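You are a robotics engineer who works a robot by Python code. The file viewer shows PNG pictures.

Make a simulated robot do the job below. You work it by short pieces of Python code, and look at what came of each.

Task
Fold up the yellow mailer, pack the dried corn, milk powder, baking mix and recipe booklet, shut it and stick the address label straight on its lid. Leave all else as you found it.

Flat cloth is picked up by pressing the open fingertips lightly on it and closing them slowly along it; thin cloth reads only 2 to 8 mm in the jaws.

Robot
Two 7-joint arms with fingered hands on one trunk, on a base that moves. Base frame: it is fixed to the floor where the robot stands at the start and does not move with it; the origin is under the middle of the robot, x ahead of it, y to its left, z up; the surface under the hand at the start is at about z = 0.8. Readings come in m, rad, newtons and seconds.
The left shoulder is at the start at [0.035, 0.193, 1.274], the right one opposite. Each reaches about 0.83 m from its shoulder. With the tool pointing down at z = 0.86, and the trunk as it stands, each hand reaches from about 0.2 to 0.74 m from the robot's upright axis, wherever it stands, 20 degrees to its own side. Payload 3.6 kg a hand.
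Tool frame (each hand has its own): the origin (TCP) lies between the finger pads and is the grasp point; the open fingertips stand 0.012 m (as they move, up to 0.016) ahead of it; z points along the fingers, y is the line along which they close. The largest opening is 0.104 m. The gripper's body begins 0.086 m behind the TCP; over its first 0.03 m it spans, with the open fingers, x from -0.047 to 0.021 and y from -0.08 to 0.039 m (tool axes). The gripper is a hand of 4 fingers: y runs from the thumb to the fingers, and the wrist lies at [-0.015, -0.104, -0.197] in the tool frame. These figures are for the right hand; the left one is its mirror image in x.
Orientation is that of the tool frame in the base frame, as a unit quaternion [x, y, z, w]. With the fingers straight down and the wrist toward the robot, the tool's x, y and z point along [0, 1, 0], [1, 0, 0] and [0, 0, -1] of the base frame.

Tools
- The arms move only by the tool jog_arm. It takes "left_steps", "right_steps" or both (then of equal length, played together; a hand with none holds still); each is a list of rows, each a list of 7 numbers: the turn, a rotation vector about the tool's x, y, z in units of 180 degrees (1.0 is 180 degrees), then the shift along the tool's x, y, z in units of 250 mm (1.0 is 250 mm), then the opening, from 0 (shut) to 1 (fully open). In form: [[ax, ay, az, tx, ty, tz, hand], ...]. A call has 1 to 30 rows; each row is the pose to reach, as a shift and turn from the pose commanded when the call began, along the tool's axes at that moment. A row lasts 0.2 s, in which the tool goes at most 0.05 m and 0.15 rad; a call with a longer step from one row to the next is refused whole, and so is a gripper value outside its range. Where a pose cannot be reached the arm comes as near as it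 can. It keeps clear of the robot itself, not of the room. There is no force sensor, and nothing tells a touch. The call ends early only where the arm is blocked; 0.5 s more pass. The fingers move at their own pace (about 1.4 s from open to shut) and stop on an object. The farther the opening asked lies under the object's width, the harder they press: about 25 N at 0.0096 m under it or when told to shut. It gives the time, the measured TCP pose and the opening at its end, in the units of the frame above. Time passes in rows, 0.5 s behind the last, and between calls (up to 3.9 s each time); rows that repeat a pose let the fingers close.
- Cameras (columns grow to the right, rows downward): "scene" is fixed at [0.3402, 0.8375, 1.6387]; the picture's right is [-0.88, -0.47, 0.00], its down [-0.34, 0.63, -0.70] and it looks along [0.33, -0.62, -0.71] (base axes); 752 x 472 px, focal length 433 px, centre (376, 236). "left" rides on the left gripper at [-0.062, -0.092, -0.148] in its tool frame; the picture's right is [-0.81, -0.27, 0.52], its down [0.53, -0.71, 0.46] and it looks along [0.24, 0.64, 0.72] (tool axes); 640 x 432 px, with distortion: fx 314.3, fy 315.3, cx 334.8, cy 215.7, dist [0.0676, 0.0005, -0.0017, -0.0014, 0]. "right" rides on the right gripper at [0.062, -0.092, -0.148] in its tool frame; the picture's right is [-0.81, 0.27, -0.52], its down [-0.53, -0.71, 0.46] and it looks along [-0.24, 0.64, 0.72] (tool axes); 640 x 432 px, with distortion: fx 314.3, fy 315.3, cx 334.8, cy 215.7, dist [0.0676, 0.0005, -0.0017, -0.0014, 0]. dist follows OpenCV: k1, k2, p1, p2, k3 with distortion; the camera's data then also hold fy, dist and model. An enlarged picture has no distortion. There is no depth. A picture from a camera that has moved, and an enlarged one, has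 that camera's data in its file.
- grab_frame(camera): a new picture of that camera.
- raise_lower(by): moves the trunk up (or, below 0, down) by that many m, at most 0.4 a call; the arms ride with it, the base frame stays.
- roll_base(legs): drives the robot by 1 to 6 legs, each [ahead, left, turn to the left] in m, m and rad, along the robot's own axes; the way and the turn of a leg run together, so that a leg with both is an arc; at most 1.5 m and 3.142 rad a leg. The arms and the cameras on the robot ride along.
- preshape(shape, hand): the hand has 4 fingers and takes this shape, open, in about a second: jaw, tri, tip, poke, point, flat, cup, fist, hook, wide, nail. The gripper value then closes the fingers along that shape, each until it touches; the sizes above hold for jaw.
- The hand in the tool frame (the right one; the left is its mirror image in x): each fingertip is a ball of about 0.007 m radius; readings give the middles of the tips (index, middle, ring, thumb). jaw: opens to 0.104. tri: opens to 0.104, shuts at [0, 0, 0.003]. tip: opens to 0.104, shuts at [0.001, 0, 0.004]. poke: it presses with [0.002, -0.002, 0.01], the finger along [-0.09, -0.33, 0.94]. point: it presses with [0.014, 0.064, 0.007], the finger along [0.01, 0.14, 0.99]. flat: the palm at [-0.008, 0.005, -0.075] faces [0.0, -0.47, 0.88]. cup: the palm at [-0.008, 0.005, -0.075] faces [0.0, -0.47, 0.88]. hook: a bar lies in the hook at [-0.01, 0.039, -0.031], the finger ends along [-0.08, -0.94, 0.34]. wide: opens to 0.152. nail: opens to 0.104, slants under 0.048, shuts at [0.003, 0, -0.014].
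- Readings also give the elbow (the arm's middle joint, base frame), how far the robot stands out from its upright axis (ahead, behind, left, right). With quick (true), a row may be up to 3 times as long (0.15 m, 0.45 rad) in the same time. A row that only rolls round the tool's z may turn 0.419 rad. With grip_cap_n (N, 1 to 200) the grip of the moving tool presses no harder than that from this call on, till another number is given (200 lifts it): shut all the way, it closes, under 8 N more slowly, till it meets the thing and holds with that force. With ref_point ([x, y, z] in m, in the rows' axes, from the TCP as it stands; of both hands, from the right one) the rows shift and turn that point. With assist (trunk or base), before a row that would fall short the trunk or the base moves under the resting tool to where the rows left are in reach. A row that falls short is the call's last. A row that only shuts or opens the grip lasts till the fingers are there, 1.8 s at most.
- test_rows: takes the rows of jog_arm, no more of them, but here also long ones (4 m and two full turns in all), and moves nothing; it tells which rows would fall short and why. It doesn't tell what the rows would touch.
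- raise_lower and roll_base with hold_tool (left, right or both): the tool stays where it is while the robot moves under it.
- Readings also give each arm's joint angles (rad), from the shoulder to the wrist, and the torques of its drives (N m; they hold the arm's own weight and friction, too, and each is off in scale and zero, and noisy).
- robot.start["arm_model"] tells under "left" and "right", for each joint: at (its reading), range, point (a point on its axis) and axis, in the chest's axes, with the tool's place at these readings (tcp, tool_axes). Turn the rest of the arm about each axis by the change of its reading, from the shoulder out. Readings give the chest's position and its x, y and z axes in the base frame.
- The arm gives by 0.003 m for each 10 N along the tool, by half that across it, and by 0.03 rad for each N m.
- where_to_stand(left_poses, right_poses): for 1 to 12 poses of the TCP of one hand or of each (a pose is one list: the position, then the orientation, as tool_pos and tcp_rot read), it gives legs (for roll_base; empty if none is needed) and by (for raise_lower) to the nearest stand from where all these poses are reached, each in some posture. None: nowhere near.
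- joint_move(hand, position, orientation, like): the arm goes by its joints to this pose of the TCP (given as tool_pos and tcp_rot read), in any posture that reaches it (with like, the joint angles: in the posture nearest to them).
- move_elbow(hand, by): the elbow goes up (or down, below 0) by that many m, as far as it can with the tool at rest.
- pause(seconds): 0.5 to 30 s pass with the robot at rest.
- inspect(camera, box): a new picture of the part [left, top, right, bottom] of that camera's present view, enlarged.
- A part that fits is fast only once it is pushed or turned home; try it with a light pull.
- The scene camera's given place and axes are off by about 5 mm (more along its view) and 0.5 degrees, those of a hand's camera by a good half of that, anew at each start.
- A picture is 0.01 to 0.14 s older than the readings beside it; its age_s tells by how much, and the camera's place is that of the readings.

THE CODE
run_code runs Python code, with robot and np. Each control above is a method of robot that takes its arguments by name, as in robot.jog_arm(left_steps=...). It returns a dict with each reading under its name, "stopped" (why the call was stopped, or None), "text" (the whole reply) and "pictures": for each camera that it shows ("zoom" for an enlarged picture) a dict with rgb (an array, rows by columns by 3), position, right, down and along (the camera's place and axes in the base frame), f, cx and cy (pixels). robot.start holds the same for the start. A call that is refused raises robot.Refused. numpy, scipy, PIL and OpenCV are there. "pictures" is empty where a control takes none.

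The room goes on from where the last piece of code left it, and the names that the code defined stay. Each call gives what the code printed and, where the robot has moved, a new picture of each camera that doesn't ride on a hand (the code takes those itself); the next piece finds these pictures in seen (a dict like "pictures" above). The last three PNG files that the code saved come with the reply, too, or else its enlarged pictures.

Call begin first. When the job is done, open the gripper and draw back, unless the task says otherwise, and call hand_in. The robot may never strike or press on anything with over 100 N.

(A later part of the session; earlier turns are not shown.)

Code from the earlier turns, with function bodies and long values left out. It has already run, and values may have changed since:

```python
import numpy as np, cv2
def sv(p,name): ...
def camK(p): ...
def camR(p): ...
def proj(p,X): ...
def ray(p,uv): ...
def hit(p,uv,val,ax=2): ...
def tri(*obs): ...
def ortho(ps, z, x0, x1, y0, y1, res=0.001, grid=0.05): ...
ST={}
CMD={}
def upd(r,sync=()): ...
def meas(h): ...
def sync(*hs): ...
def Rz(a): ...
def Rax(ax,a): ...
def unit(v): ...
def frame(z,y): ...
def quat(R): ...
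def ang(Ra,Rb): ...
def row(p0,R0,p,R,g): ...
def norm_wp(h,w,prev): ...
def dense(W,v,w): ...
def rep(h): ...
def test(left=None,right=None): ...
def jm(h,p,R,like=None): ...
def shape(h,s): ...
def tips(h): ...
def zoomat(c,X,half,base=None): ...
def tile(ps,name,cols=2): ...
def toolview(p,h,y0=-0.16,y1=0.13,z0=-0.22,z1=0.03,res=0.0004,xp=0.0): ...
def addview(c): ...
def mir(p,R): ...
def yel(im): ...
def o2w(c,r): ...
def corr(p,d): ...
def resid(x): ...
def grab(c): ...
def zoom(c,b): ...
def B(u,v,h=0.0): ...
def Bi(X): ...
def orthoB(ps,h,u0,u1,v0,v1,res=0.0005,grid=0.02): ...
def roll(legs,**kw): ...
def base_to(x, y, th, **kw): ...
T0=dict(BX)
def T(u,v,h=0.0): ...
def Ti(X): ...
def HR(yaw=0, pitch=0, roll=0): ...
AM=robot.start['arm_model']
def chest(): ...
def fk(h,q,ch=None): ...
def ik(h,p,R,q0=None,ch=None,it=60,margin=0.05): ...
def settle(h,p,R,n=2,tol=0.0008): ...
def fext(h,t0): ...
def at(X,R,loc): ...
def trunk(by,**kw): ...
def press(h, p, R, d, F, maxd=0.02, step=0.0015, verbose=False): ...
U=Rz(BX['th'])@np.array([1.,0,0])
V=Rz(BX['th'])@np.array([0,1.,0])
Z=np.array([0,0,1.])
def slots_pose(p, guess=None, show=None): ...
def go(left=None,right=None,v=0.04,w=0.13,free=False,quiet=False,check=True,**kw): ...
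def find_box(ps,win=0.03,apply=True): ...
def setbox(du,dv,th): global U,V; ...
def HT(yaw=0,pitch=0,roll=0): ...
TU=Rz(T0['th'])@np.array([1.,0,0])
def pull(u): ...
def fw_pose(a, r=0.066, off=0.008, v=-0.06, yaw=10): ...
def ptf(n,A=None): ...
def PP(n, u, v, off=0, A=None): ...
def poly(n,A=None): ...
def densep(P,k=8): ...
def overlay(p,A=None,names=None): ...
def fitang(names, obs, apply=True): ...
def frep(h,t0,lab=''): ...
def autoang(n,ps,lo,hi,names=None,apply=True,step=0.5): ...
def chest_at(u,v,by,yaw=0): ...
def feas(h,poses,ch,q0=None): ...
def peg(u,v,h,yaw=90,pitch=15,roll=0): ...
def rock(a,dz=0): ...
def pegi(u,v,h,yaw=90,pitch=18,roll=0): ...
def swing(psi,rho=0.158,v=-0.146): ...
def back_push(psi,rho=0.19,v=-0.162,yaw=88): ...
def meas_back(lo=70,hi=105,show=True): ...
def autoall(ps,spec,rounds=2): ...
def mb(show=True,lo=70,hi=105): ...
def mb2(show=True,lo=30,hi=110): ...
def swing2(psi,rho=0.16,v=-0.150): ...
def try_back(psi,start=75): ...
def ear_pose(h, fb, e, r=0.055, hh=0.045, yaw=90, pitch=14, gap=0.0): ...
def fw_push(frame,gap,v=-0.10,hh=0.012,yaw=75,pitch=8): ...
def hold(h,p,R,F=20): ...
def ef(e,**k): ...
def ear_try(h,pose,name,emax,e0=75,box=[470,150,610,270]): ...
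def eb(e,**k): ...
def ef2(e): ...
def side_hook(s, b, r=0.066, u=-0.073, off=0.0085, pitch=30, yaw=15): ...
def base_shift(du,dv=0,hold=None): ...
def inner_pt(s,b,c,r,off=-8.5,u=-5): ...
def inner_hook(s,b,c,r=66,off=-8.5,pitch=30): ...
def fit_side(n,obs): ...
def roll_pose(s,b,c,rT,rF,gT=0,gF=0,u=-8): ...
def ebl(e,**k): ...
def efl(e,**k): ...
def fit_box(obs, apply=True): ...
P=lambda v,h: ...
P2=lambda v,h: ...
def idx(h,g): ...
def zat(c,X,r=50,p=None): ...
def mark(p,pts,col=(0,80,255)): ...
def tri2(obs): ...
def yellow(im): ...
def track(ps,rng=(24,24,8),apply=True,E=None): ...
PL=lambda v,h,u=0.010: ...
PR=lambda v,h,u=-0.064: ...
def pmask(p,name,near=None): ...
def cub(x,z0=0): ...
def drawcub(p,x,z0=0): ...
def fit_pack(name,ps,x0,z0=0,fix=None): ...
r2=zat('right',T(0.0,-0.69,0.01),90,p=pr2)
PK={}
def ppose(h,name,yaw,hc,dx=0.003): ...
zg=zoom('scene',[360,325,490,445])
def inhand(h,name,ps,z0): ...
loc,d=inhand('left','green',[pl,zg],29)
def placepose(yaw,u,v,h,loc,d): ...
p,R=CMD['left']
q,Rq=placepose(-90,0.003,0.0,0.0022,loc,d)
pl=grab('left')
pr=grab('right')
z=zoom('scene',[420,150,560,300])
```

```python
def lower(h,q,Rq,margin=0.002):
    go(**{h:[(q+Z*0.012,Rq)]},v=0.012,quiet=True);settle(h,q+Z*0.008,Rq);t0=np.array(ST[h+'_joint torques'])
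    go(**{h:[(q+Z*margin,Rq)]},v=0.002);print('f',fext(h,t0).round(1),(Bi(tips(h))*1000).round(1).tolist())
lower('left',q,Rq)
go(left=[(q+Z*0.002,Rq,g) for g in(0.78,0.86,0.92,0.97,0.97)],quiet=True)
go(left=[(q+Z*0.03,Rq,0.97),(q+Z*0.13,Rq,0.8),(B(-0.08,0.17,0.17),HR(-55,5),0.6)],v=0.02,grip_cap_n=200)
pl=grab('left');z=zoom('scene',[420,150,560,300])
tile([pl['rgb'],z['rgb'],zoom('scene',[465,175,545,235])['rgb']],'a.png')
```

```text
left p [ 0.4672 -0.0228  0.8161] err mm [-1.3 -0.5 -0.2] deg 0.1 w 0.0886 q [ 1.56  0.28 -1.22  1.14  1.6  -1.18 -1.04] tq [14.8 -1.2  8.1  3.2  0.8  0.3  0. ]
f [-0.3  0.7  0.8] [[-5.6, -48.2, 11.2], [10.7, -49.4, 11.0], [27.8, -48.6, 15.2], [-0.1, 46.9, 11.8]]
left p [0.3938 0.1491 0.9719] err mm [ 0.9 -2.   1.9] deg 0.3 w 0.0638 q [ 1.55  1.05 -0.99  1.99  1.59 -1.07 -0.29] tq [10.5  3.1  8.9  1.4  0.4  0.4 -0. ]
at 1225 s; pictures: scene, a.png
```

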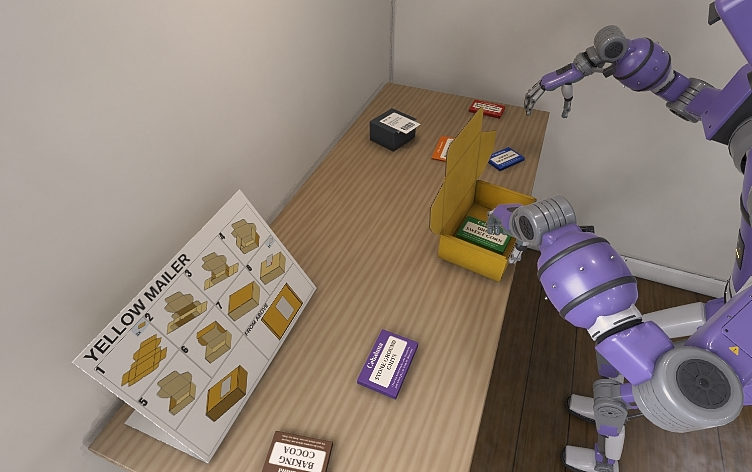

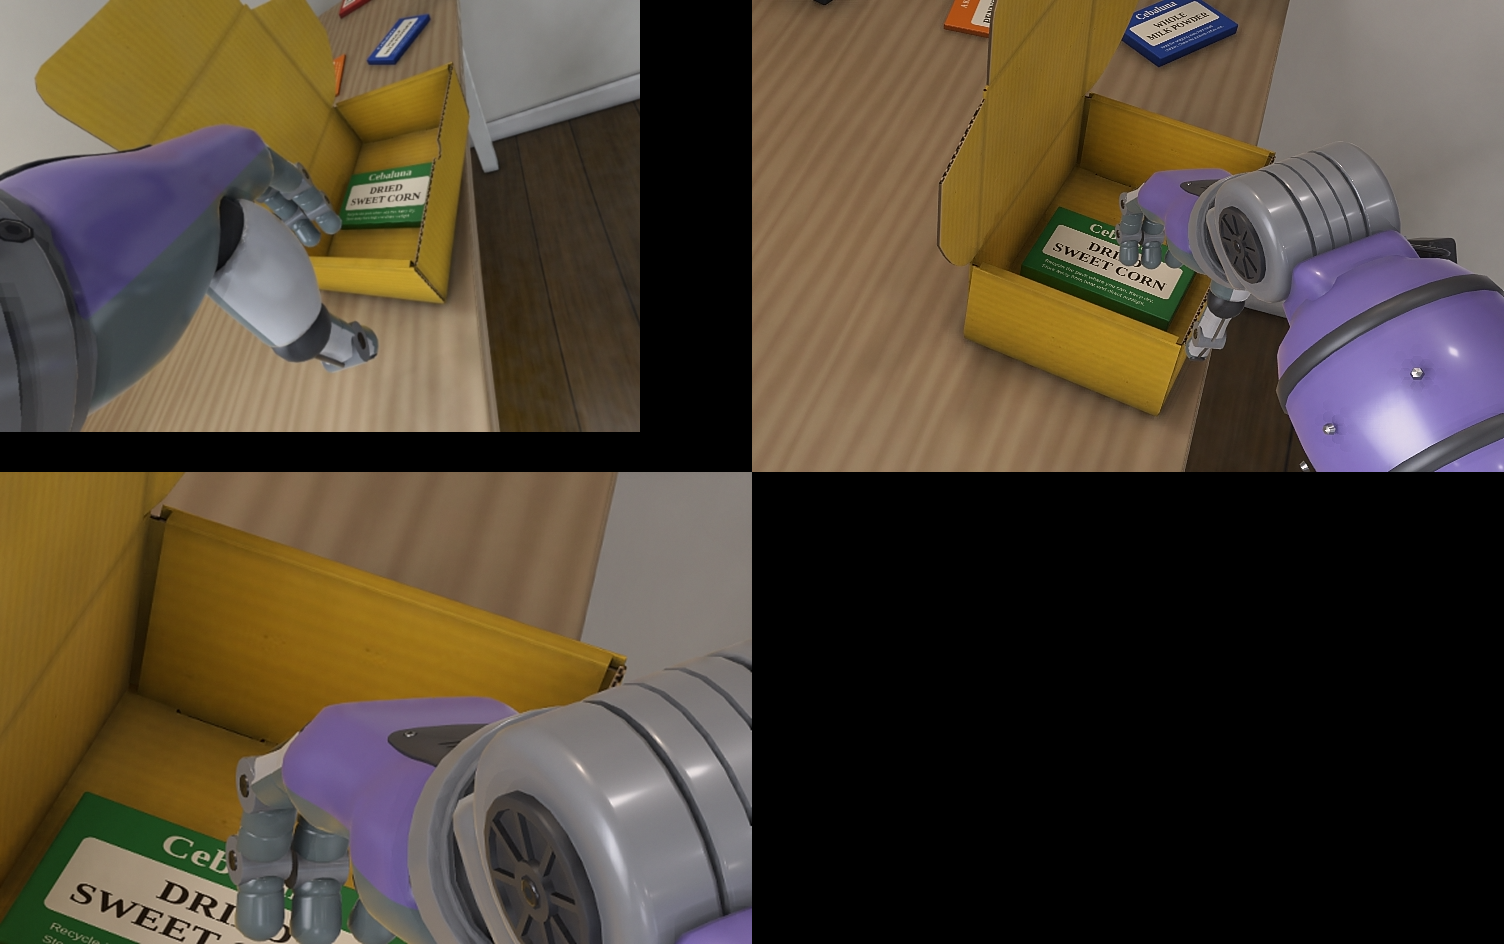

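```python
LPARK=(T(-0.20,0.30,0.17),HT(-35,10),0.6)
p,R=ppose('right','blue',-36.2,0.0085)
go(right=[(p+Z*0.08,R,0.92)],left=[LPARK],v=0.03)
go(right=[(p+Z*0.022,R,0.92)],v=0.015);settle('right',p+Z*0.02,R)
print((Ti(tips('right'))*1000).round(1))
pr=grab('right');zb=zoom('scene',[470,125,560,185])
tile([mark(dict(pr,rgb=drawcub(pr,PK['blue'])),tips('right')),zb['rgb'],grab('left')['rgb']],'a.png')
```

```text
left p [0.3615 0.2844 0.9713] err mm [ 2.1 -1.6  1.3] deg 0.7 w 0.0642 q [ 1.34  1.55 -0.93  2.13  1.55 -0.7  -0.05] tq [5.5 8.1 9.4 0.7 0.3 0.7 0. ]
right p [ 0.5269 -0.3939  0.8901] err mm [-1.1  0.7 -1.4] deg 0.2 w 0.0946 q [ 0.96  0.86 -0.26  1.72  0.46 -1.52  0.85] tq [10.7  9.8  5.3  3.8 -0.5  0.6  0.1]
right p [ 0.5284 -0.3947  0.8339] err mm [ 0.4 -0.1  0.4] deg 0.3 w 0.0945 q [ 0.88  0.82 -0.28  1.65  0.39 -1.39  0.87] tq [10.6 10.2  5.7  4.4 -0.5  0.6  0.1]
[[ -66.5 -420.5   27.4]
 [ -77.4 -433.6   27.4]
 [ -86.2 -448.1   30.5]
 [-159.1 -358.9   28.8]]
at 1229 s; pictures: scene, a.png
```

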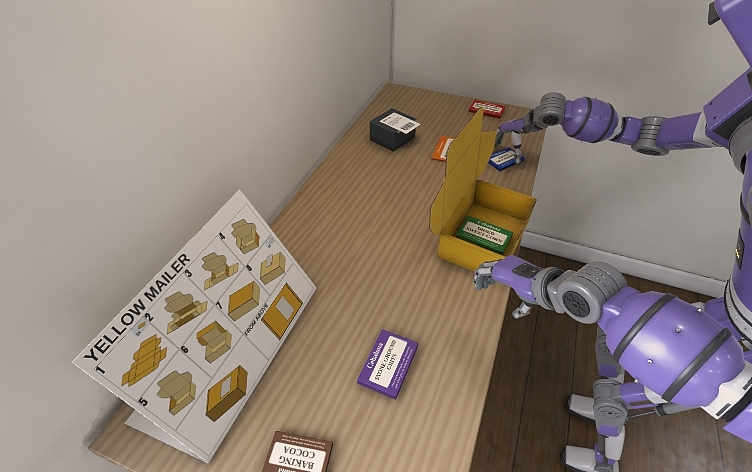

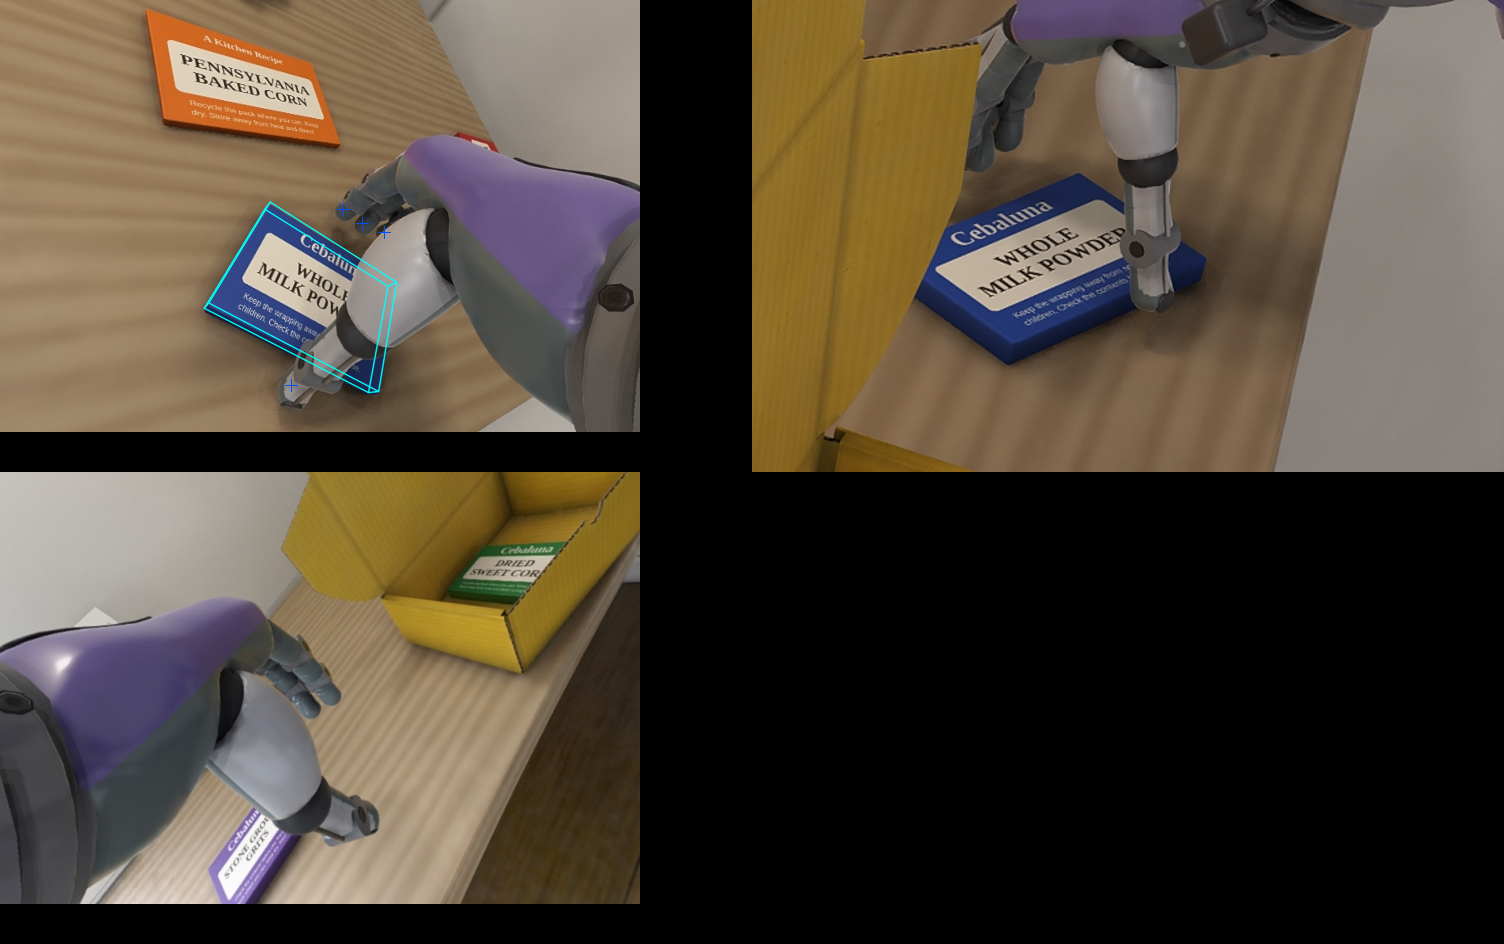

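```python
go(right=[(p+Z*0.012,R,0.88),(p,R,0.88)],v=0.004);print((Ti(tips('right'))*1000).round(1))
go(right=[(p,R,0.78),(p,R,0.70)]+[(p,R,0.5)]*3,grip_cap_n=15);print((Ti(tips('right'))*1000).round(1))
z0=meas('right')[0][2]
go(right=[(p+Z*0.03,R,0.5)],v=0.006)
pr=grab('right');zb=zoom('scene',[470,125,560,185])
loc,d=inhand('right','blue',[pr,zb],(meas('right')[0][2]-z0)*1000)
tile([pr['rgb'],zb['rgb']],'a.png')
```

```text
right p [ 0.528  -0.3954  0.8113] err mm [-0.  -0.8 -0.2] deg 0.5 w 0.091 q [ 0.85  0.8  -0.28  1.61  0.36 -1.32  0.87] tq [10.   9.8  5.1  4.1 -0.3  0.5  0.2]
[[ -67.3 -422.7    8.2]
 [ -77.  -437.6    8. ]
 [ -86.8 -451.6   11. ]
 [-157.  -364.4    7.2]]
right p [ 0.528  -0.3954  0.8114] err mm [-0.  -0.8 -0.1] deg 0.4 w 0.0717 q [ 0.85  0.8  -0.28  1.61  0.36 -1.32  0.87] tq [ 9.9  9.4  5.2  3.5 -0.3  0.3  0. ]
[[ -75.5 -417.5    7.2]
 [ -84.1 -430.4    7.6]
 [ -95.1 -444.9   11.3]
 [-147.2 -371.7    8. ]]
right p [ 0.5287 -0.3969  0.8415] err mm [ 0.7 -2.3  0. ] deg 0.5 w 0.0704 q [ 0.88  0.82 -0.26  1.66  0.4  -1.39  0.86] tq [10.7 11.   6.2  4.3 -0.4  0.5  0. ]
blue [-113.7 -400.1   53.   109.5   74.5   10. ] med res [0.55 1.22]
in hand [-2.   0.4 11.4] turn -0.8
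at 1233 s; pictures: scene, a.png
```

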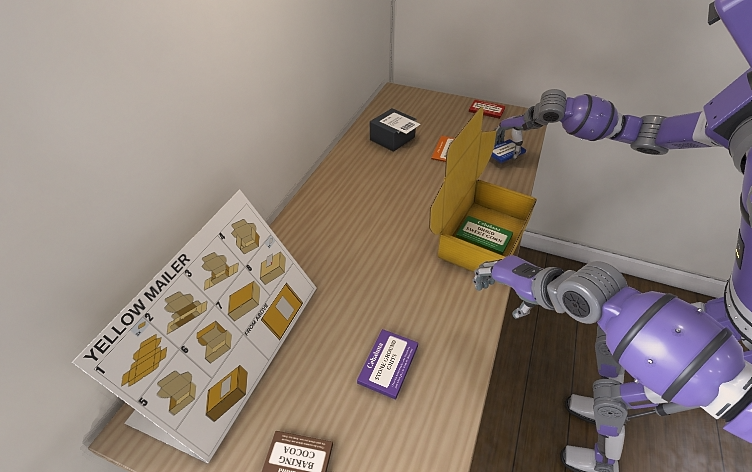

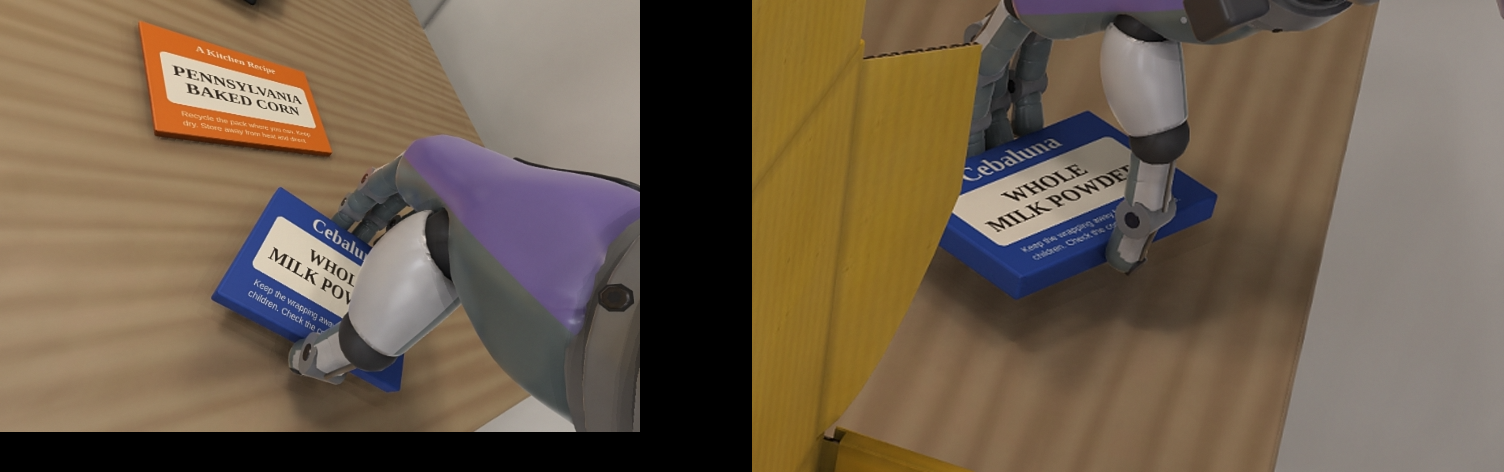

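```python
track([zoom('scene',[420,150,560,300]),grab('left')],rng=(4,4,2))
p,R=CMD['right']
q,Rq=placepose(90,0.003,0.0,0.0022+0.0135,loc,d)
go(right=[(p+Z*0.09,R),(T(-0.13,-0.38,0.13),HT(20)),(B(-0.02,-0.28,0.13),HR(75)),(q+Z*0.11-U*0.022-V*0.08,Rq),(q+Z*0.10,Rq)],v=0.018,w=0.09)
lower('right',q,Rq)
a=grab('right')
go(right=[(q+Z*0.002,Rq,g) for g in(0.68,0.76,0.82,0.88,0.88)],quiet=True)
go(right=[(q+Z*0.03,Rq,0.88),(q+Z*0.12,Rq,0.8),(B(-0.05,-0.17,0.16),HR(70,5),0.8)],v=0.02,grip_cap_n=200)
z=zoom('scene',[420,150,560,300])
tile([a['rgb'],z['rgb'],zoom('scene',[465,175,545,235])['rgb'],grab('right')['rgb']],'a.png')
```

```text
track [ 0.9 -0.1  0.1] score 257 -> table frame [-128.5  -18.3    0. ] -8.58
right p [ 0.4719 -0.0245  0.9278] err mm [ 2.8 -2.4  0.7] deg 0.5 w 0.0703 q [ 1.39  0.37 -0.65  1.52  1.26 -1.56 -0.67] tq [14.8  1.7  5.2  3.8  0.4  0.7  0.1]
right p [ 0.4676 -0.0214  0.8294] err mm [-1.5  0.7  0.3] deg 0.2 w 0.0703 q [ 1.24  0.36 -0.69  1.43  1.2  -1.4  -0.82] tq [13.2  2.5  4.5  4.2  0.3  0.4  0. ]
f [-0.3  0.4  1.8] [[-6.7, 41.5, 25.8], [10.0, 43.3, 25.9], [26.2, 43.4, 29.1], [-1.3, -41.8, 26.2]]
right p [ 0.4101 -0.1885  0.9613] err mm [-2.8  1.4  1.3] deg 0.3 w 0.0846 q [ 0.97  0.85 -0.21  2.03  1.43 -1.48 -0.41] tq [10.1  8.3  5.3  2.6  0.5  0.6  0. ]
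at 1252 s; pictures: scene, a.png
```

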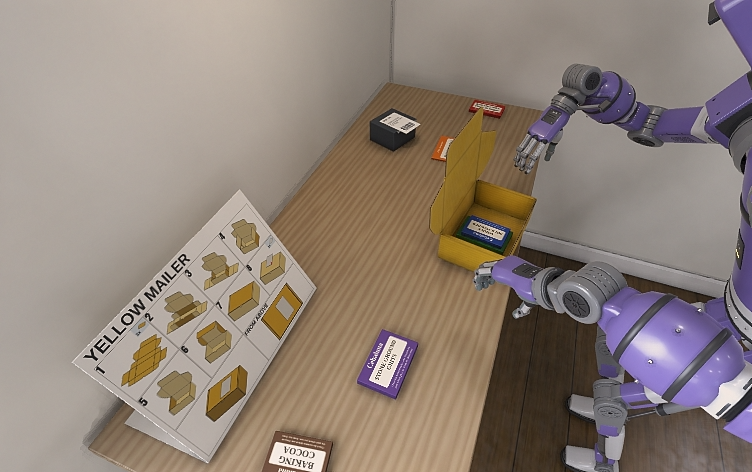

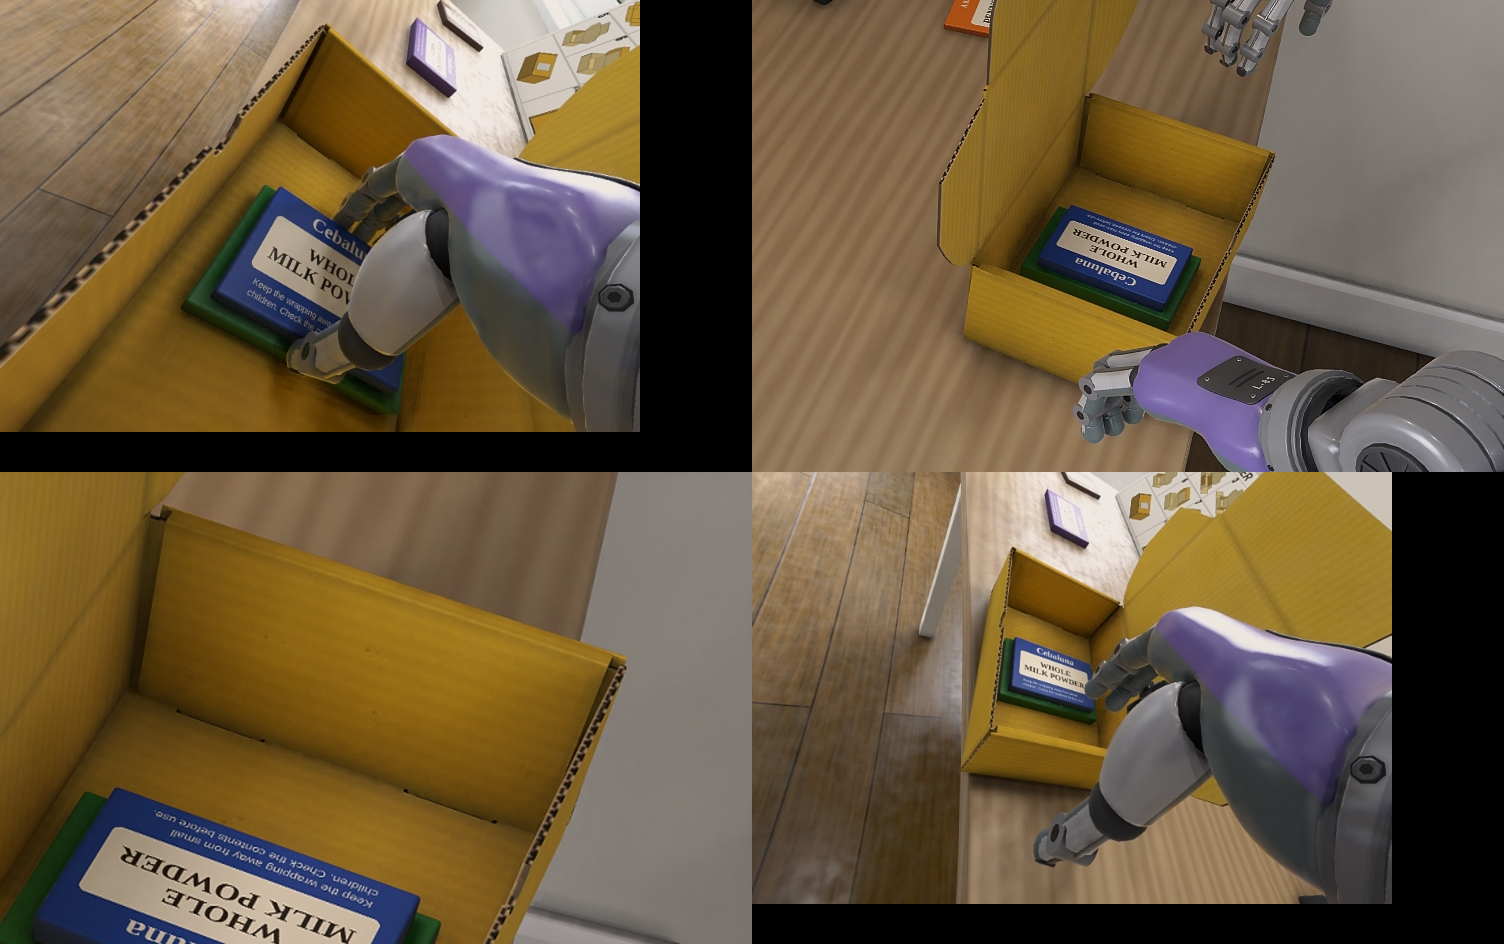

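```python
ps=grab('scene');zw=zoom('scene',[520,220,752,330])
print(ST['robot x, y, heading'],Ti(np.r_[ST['robot x, y, heading'][:2],0.8]),[ (k,ST[k]) for k in ST if 'stands' in k or 'trunk' in k])
for px in[(540,253),(640,276),(715,296)]: print(px,Ti(hit(ps,px,0.0)).round(3))
print(Ti(hit(ps,(548,112),0.8)).round(3),Ti(hit(ps,(388,83),0.8)).round(3))
from scipy.spatial.transform import Rotation as Rot
def pq(p,R): return [float(x) for x in np.r_[p,Rot.from_matrix(R).as_quat()]]
for h,yaw in(('right',86.9),('right',-93.1),('left',-93.1)):
    p,R=ppose(h,'red',yaw,0.0085)
    r=robot.where_to_stand(**{h+'_poses':[pq(p,R),pq(p+Z*0.13,R)]});print(h,yaw,r['text'][:300])
tile([zw['rgb']],'a.png')
```

```text
[-0.066, -0.0482, 0.113] [-0.6621  0.0186  0.    ] [('trunk travel left (down, up)', [-0.406, 0.13]), ('stands out', [0.531, 0.26, 0.569, 0.502])]
(540, 253) [-0.386 -0.847 -0.8  ]
(640, 276) [-0.856 -0.87  -0.8  ]
(715, 296) [-1.177 -0.868 -0.8  ]
[-0.215 -0.769  0.   ] [ 0.43 -0.77  0.  ]
right 86.9 legs: [[0.3, -0.3, 0.0]]
by: 0.0
right -93.1 legs: [[0.225, -0.15, 0.0]]
by: 0.0
left -93.1 legs: [[0.375, -0.45, 0.0]]
by: 0.0
at 1252 s; pictures: scene, a.png
```

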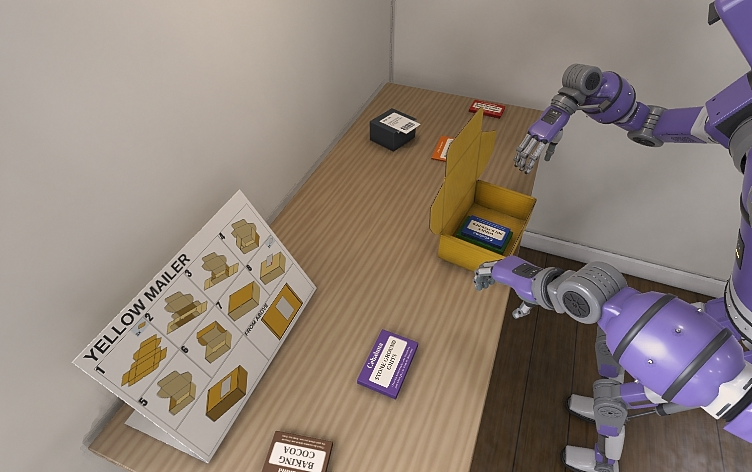

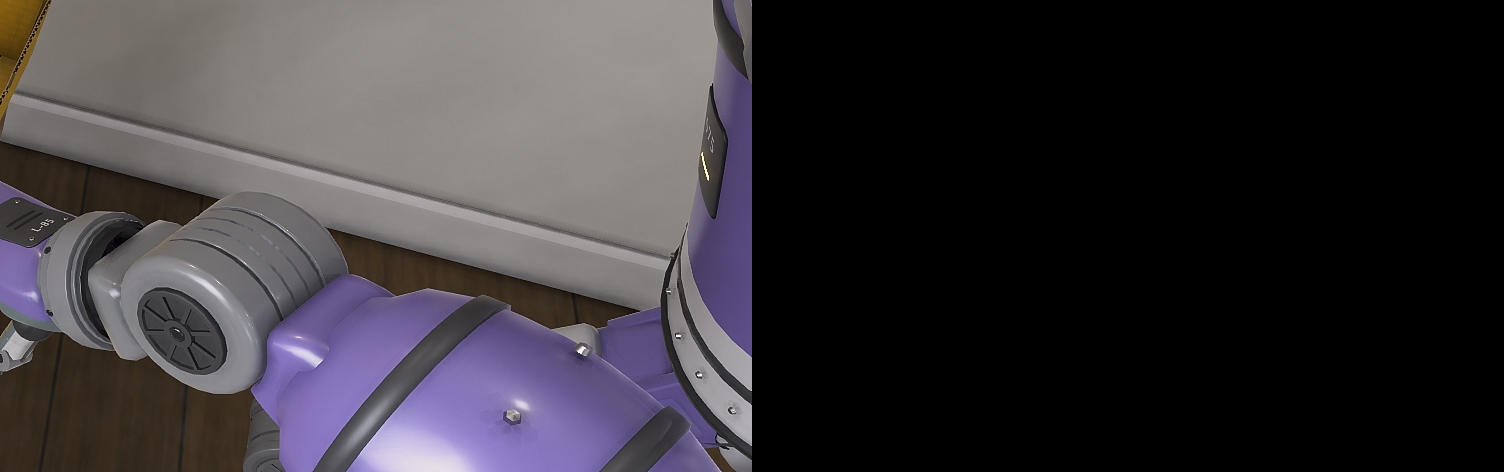

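```python
print(Ti(chest()[0]),np.degrees(np.arcsin(-chest()[1][2,0])))
for (u,v,yw) in [(-0.55,-0.25,0),(-0.52,-0.25,-10),(-0.50,-0.20,-15),(-0.50,-0.30,-20),(-0.55,-0.30,-25),(-0.50,-0.25,-35)]:
    ch=chest_at(u,v,-0.09,yw);out=[]
    for name,yaw in(('red',-3.1),('red',-93.1),('orange',2.3)):
        p,R=ppose('right',name,yaw,0.0085);q,e,pts=ik('right',p,R,np.array([0.9,0.7,-0.3,1.4,0.6,-1.3,0.5]),ch,it=200);q2,e2,_=ik('right',p+Z*0.13,R,q,ch,it=200)
        out.append((name,yaw,int(e*1000),int(e2*1000),'elb',(Ti(pts[3])[:2]*100).round().tolist(),'q4 %.2f'%q[3]))
    print((u,v,yw),out)
print(AM['right']['range'])
```

```text
[-0.6123  0.0223  0.3824] 27.716694068697826
(-0.55, -0.25, 0) [('red', -3.1, 0, 0, 'elb', [-39.0, -69.0], 'q4 1.46'), ('red', -93.1, 0, 0, 'elb', [-29.0, -59.0], 'q4 1.23'), ('orange', 2.3, 0, 0, 'elb', [-29.0, -54.0], 'q4 1.56')]
(-0.52, -0.25, -10) [('red', -3.1, 0, 0, 'elb', [-39.0, -68.0], 'q4 1.46'), ('red', -93.1, 0, 0, 'elb', [-29.0, -59.0], 'q4 1.22'), ('orange', 2.3, 0, 0, 'elb', [-29.0, -54.0], 'q4 1.53')]
(-0.5, -0.2, -15) [('red', -3.1, 0, 0, 'elb', [-38.0, -64.0], 'q4 1.32'), ('red', -93.1, 0, 0, 'elb', [-29.0, -56.0], 'q4 1.13'), ('orange', 2.3, 0, 0, 'elb', [-30.0, -52.0], 'q4 1.55')]
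(-0.5, -0.3, -20) [('red', -3.1, 0, 0, 'elb', [-39.0, -71.0], 'q4 1.53'), ('red', -93.1, 0, 0, 'elb', [-29.0, -61.0], 'q4 1.20'), ('orange', 2.3, 0, 0, 'elb', [-29.0, -55.0], 'q4 1.40')]
(-0.55, -0.3, -25) [('red', -3.1, 0, 0, 'elb', [-39.0, -68.0], 'q4 1.18'), ('red', -93.1, 0, 0, 'elb', [-29.0, -57.0], 'q4 0.56'), ('orange', 2.3, 0, 0, 'elb', [-31.0, -52.0], 'q4 0.96')]
(-0.5, -0.25, -35) [('red', -3.1, 0, 0, 'elb', [-39.0, -64.0], 'q4 1.09'), ('red', -93.1, 0, 0, 'elb', [-29.0, -55.0], 'q4 0.61'), ('orange', 2.3, 0, 0, 'elb', [-31.0, -50.0], 'q4 1.13')]
[[-1.15192, 2.96706], [-0.40143, 2.56563], [-2.56563, 2.56563], [0.03491, 2.51327], [-2.86234, 2.86234], [-2.00713, 2.00713], [-3.00197, 3.00197]]
at 1252 s; pictures: none, as the robot has not moved
```

```python
go(right=[(T(-0.22,-0.26,0.17),HT(10),0.95)],left=[(T(-0.22,0.24,0.17),HT(-35,10),0.6)],v=0.03)
base_shift(0.112,-0.269,hold='left')
sync('left','right');print(ST['stands out'],Ti(np.array(ST['right_elbow'])),Ti(meas('right')[0]),Ti(meas('left')[0]))
p,R=ppose('right','red',-93.1,0.0085)
go(right=[(T(-0.08,-0.60,0.13),HT(-40),0.95),(p+Z*0.08,R,0.97)],v=0.03)
print(Ti(np.array(ST['right_elbow'])))
pr=grab('right');zr=zoom('scene',[440,50,560,130])
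tile([drawcub(pr,PK['red']),drawcub(zr,PK['red'])],'a.png')
```

```text
left p [0.3475 0.2225 0.9694] err mm [ 0.8 -1.6 -0.6] deg 0.6 w 0.0642 q [ 1.33  1.47 -0.92  2.31  1.26 -0.77  0.3 ] tq [ 5.7  6.5  8.4  0.8  0.2  0.6 -0. ]
right p [ 0.403  -0.27    0.9712] err mm [-3.   2.4  1.2] deg 0.4 w 0.0974 q [ 0.76  1.02 -0.03  2.31  0.99 -1.56  0.48] tq [ 8.1  9.9  5.6  1.6 -0.2  0.6  0. ]
None [-0.5543 -0.2456  0.    ]
[0.522, 0.26, 0.652, 0.538] [-0.4129 -0.7064  0.2238] [-0.1104 -0.525   0.171 ] [-0.2216  0.2403  0.17  ]
right p [ 0.6787 -0.682   0.8915] err mm [-1.6 -0.5  0. ] deg 0.5 w 0.1007 q [ 1.27  0.61 -0.34  1.31  0.03 -1.98  1.48] tq [13.5  7.4  3.7  4.3 -0.6  0.2  0.1]
[-0.2821 -0.6122  0.2083]
at 1264 s; pictures: scene, a.png
```

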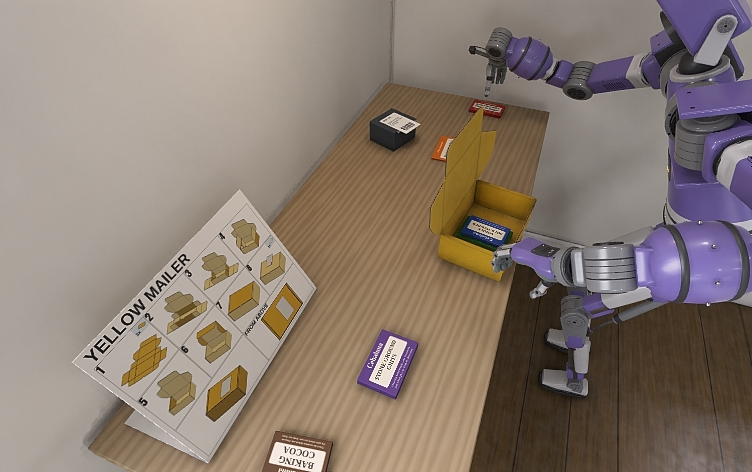

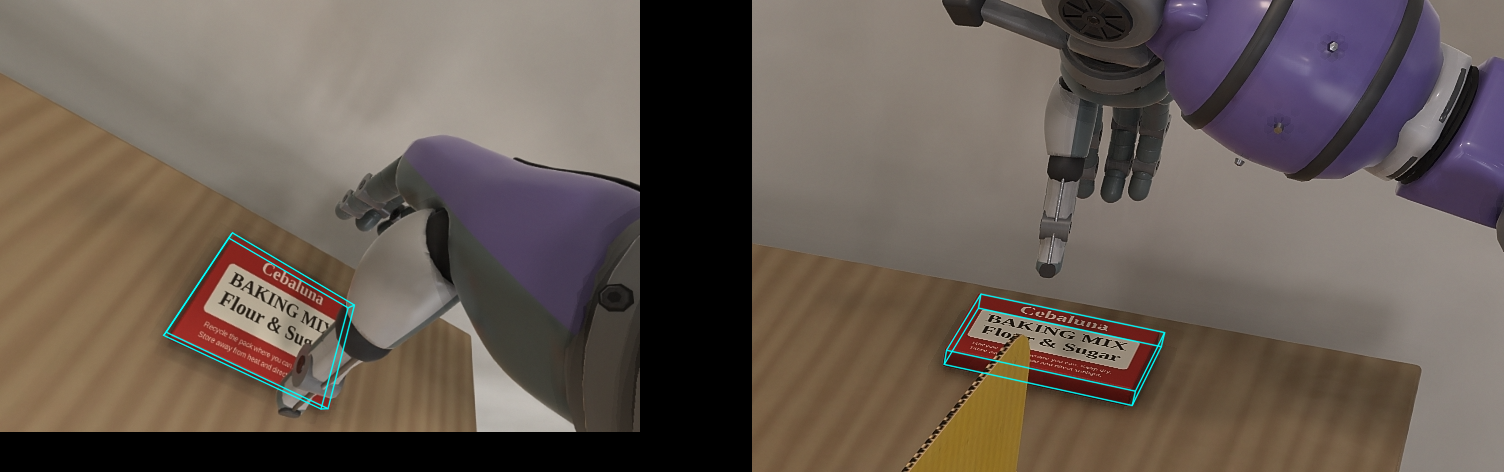

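```python
PK['red']=fit_pack('red',[pr,r2],PK['red'],fix=np.array([120,80.5,11]))
p,R=ppose('right','red',PK['red'][2]-90,0.0085)
go(right=[(p+Z*0.022,R,0.95)],v=0.015,quiet=True);settle('right',p+Z*0.016,R)
go(right=[(p,R,0.95)],v=0.004);print((Ti(tips('right'))*1000).round(1))
go(right=[(p,R,0.84),(p,R,0.76)]+[(p,R,0.55)]*3,grip_cap_n=15);print((Ti(tips('right'))*1000).round(1))
z0=meas('right')[0][2]
go(right=[(p+Z*0.03,R,0.55)],v=0.006)
pr=grab('right');zr=zoom('scene',[450,70,530,125])
loc,d=inhand('right','red',[pr,zr],(meas('right')[0][2]-z0)*1000)
tile([pr['rgb'],zr['rgb']],'a.png')
q,Rq=placepose(90,0.003,0.0,0.0022+0.0135+0.010,loc,d)
print(feas('right',[(T(-0.10,-0.45,0.13),HT(0)),(B(-0.02,-0.28,0.13),HR(75)),(q+Z*0.1,Rq),(q,Rq)],chest()))
```

```text
red [  -1.2 -697.9   -2.9  120.    80.5   11. ] med res [0.79 0.64]
right p [ 0.6789 -0.6814  0.8116] err mm [ 0.7 -0.4  0.1] deg 0.3 w 0.0954 q [ 1.17  0.57 -0.36  1.21  0.02 -1.79  1.57] tq [13.6  7.2  3.4  4.5 -0.6  0.1  0.1]
[[   6.  -753.8    7.7]
 [ -11.  -754.7    7.4]
 [ -27.3 -754.    10.7]
 [   5.5 -641.2    9.7]]
right p [ 0.679  -0.6815  0.8116] err mm [ 0.8 -0.5  0.1] deg 0.1 w 0.0817 q [ 1.17  0.57 -0.36  1.21  0.02 -1.79  1.57] tq [13.8  7.1  3.1  4.3 -0.4  0.2  0.1]
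[[   6.4 -745.8    7.1]
 [ -11.3 -744.5    7.8]
 [ -27.8 -744.1   10.1]
 [   5.4 -655.8    7.8]]
right p [ 0.6773 -0.6817  0.8419] err mm [-0.9 -0.7  0.4] deg 0.2 w 0.0812 q [ 1.19  0.59 -0.35  1.27  0.03 -1.87  1.54] tq [14.5  7.7  3.9  4.5 -0.6  0.1  0. ]
red [  -2.1 -699.7   -5.8  120.    80.5   11. ] med res [0.68 0.97]
in hand [-2.9  1.2 11.6] turn -3.0
[0, 0, 0, 0]
at 1271 s; pictures: scene, a.png
```

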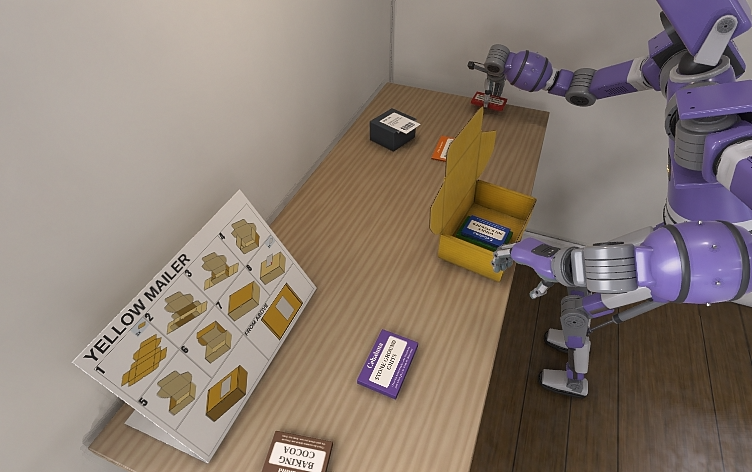

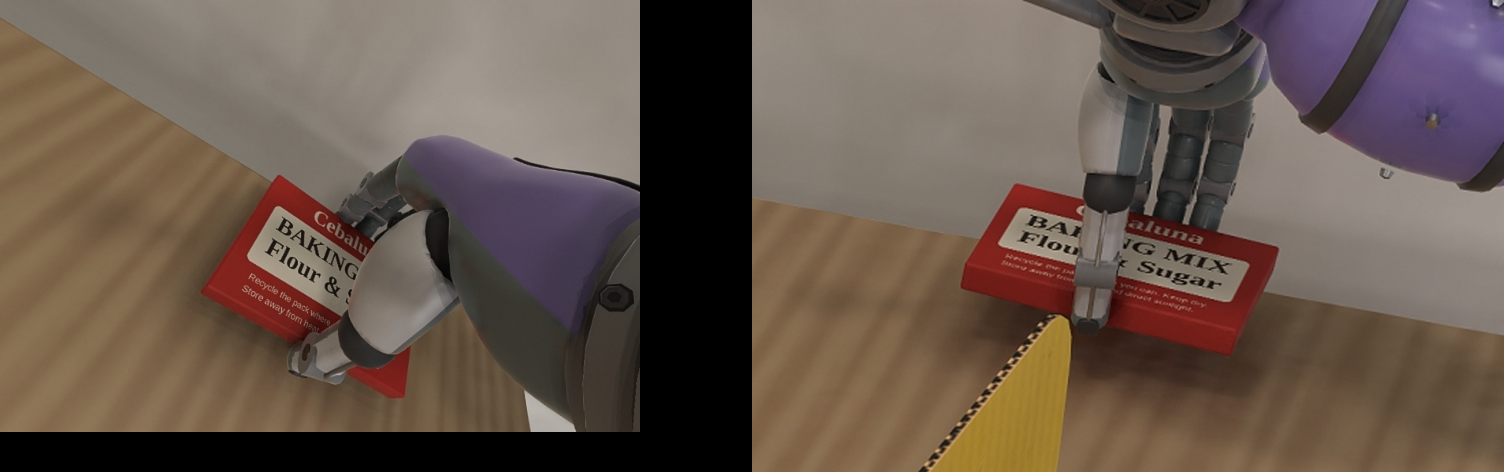

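```python
p,R=CMD['right']
go(right=[(T(-0.04,-0.62,0.07),HT(-80)),(T(-0.10,-0.48,0.12),HT(-15)),(T(-0.13,-0.40,0.13),HT(30)),(B(-0.02,-0.28,0.13),HR(75)),(q+Z*0.10-U*0.022-V*0.08,Rq),(q+Z*0.09,Rq)],v=0.018,w=0.09)
a0=grab('right')
go(right=[(q+Z*0.04,Rq)],v=0.012,quiet=True)
z=zoom('scene',[420,150,560,300])
tile([a0['rgb'],grab('right')['rgb'],z['rgb'],grab('left')['rgb']],'a.png')
```

```text
right p [ 0.4673 -0.0233  0.9298] err mm [-1.  -0.4  2.5] deg 0.3 w 0.0805 q [ 1.62 -0.06 -1.2   1.5   1.13 -1.25 -0.09] tq [13.4 -2.3  6.9  3.5  0.1  0.9  0.1]
at 1283 s; pictures: scene, a.png
```

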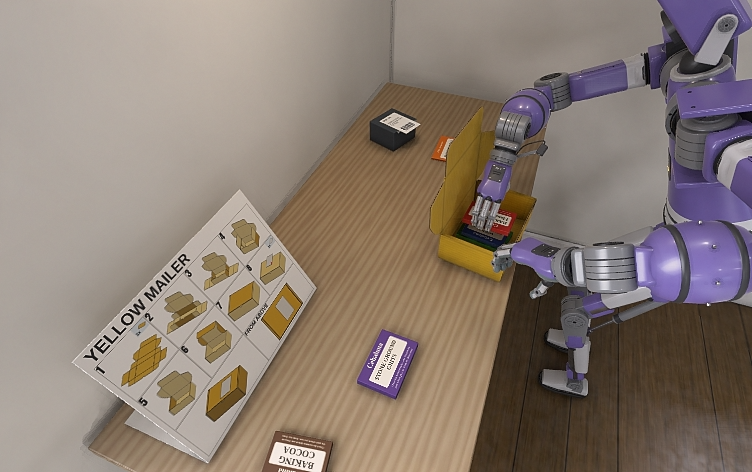

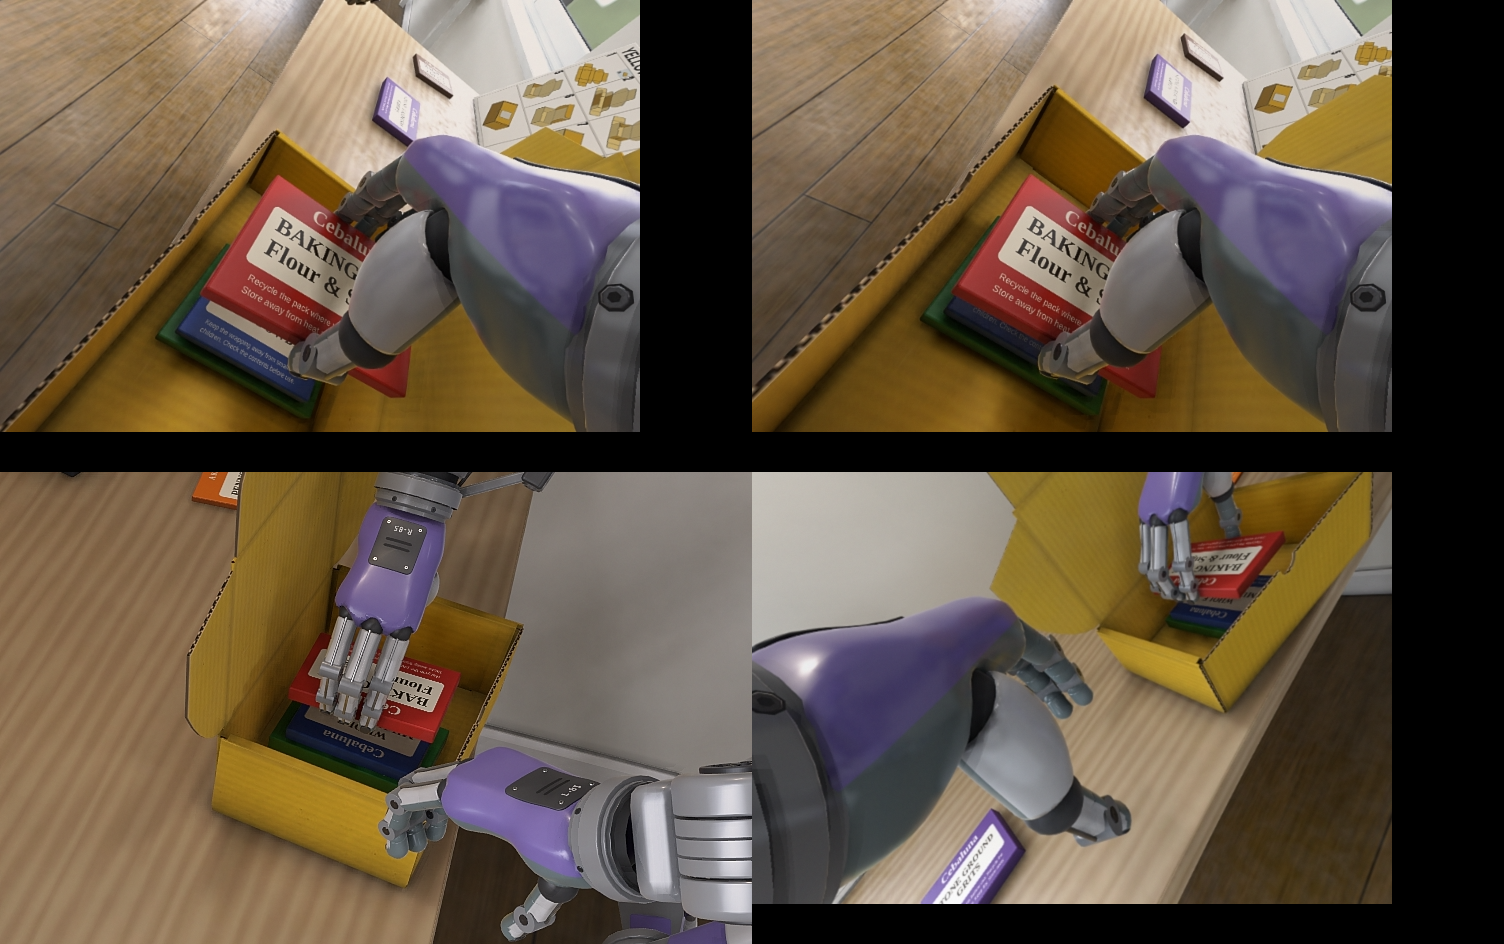

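```python
lower('right',q,Rq,margin=0.0025)
go(right=[(q+Z*0.0025,Rq,g) for g in(0.72,0.80,0.87,0.94,0.94)],quiet=True)
go(right=[(q+Z*0.03,Rq,0.94),(q+Z*0.11,Rq,0.9),(B(-0.04,-0.17,0.16),HR(75,5),0.9)],v=0.02,grip_cap_n=200)
z=zoom('scene',[420,150,560,300]);a=grab('right')
p,R=ppose('right','orange',2.3,0.0075)
go(right=[(T(-0.12,-0.36,0.15),HT(30),1.0),(p+Z*0.07-TU*0.03,R,1.0)],v=0.03)
pr=grab('right')
tile([a['rgb'],z['rgb'],zoom('scene',[465,175,545,235])['rgb'],drawcub(pr,PK['orange'])],'a.png')
```

```text
right p [ 0.4689 -0.024   0.842 ] err mm [ 0.6 -1.1  2.2] deg 0.3 w 0.0803 q [ 1.58 -0.03 -1.42  1.39  1.15 -0.99 -0.13] tq [13.2 -2.5  5.5  2.4  0.   0.6  0.1]
f [-0.  -0.6  3.9] [[-7.8, 44.1, 37.8], [10.0, 44.6, 38.5], [25.5, 45.7, 42.3], [2.9, -45.0, 37.8]]
right p [ 0.4237 -0.1916  0.9608] err mm [ 0.8 -1.4  0.8] deg 0.2 w 0.0933 q [ 1.65  0.54 -1.25  2.32  1.   -1.23  0.54] tq [11.2  1.2  6.3  1.4 -0.2  0.7  0.1]
right p [ 0.6722 -0.3673  0.8811] err mm [ 2.2 -0.1  0.6] deg 0.2 w 0.104 q [ 1.56  0.72 -1.19  1.77  0.69 -1.28  0.97] tq [13.3  3.5  6.9  2.4 -0.5  0.6  0.1]
at 1295 s; pictures: scene, a.png
```

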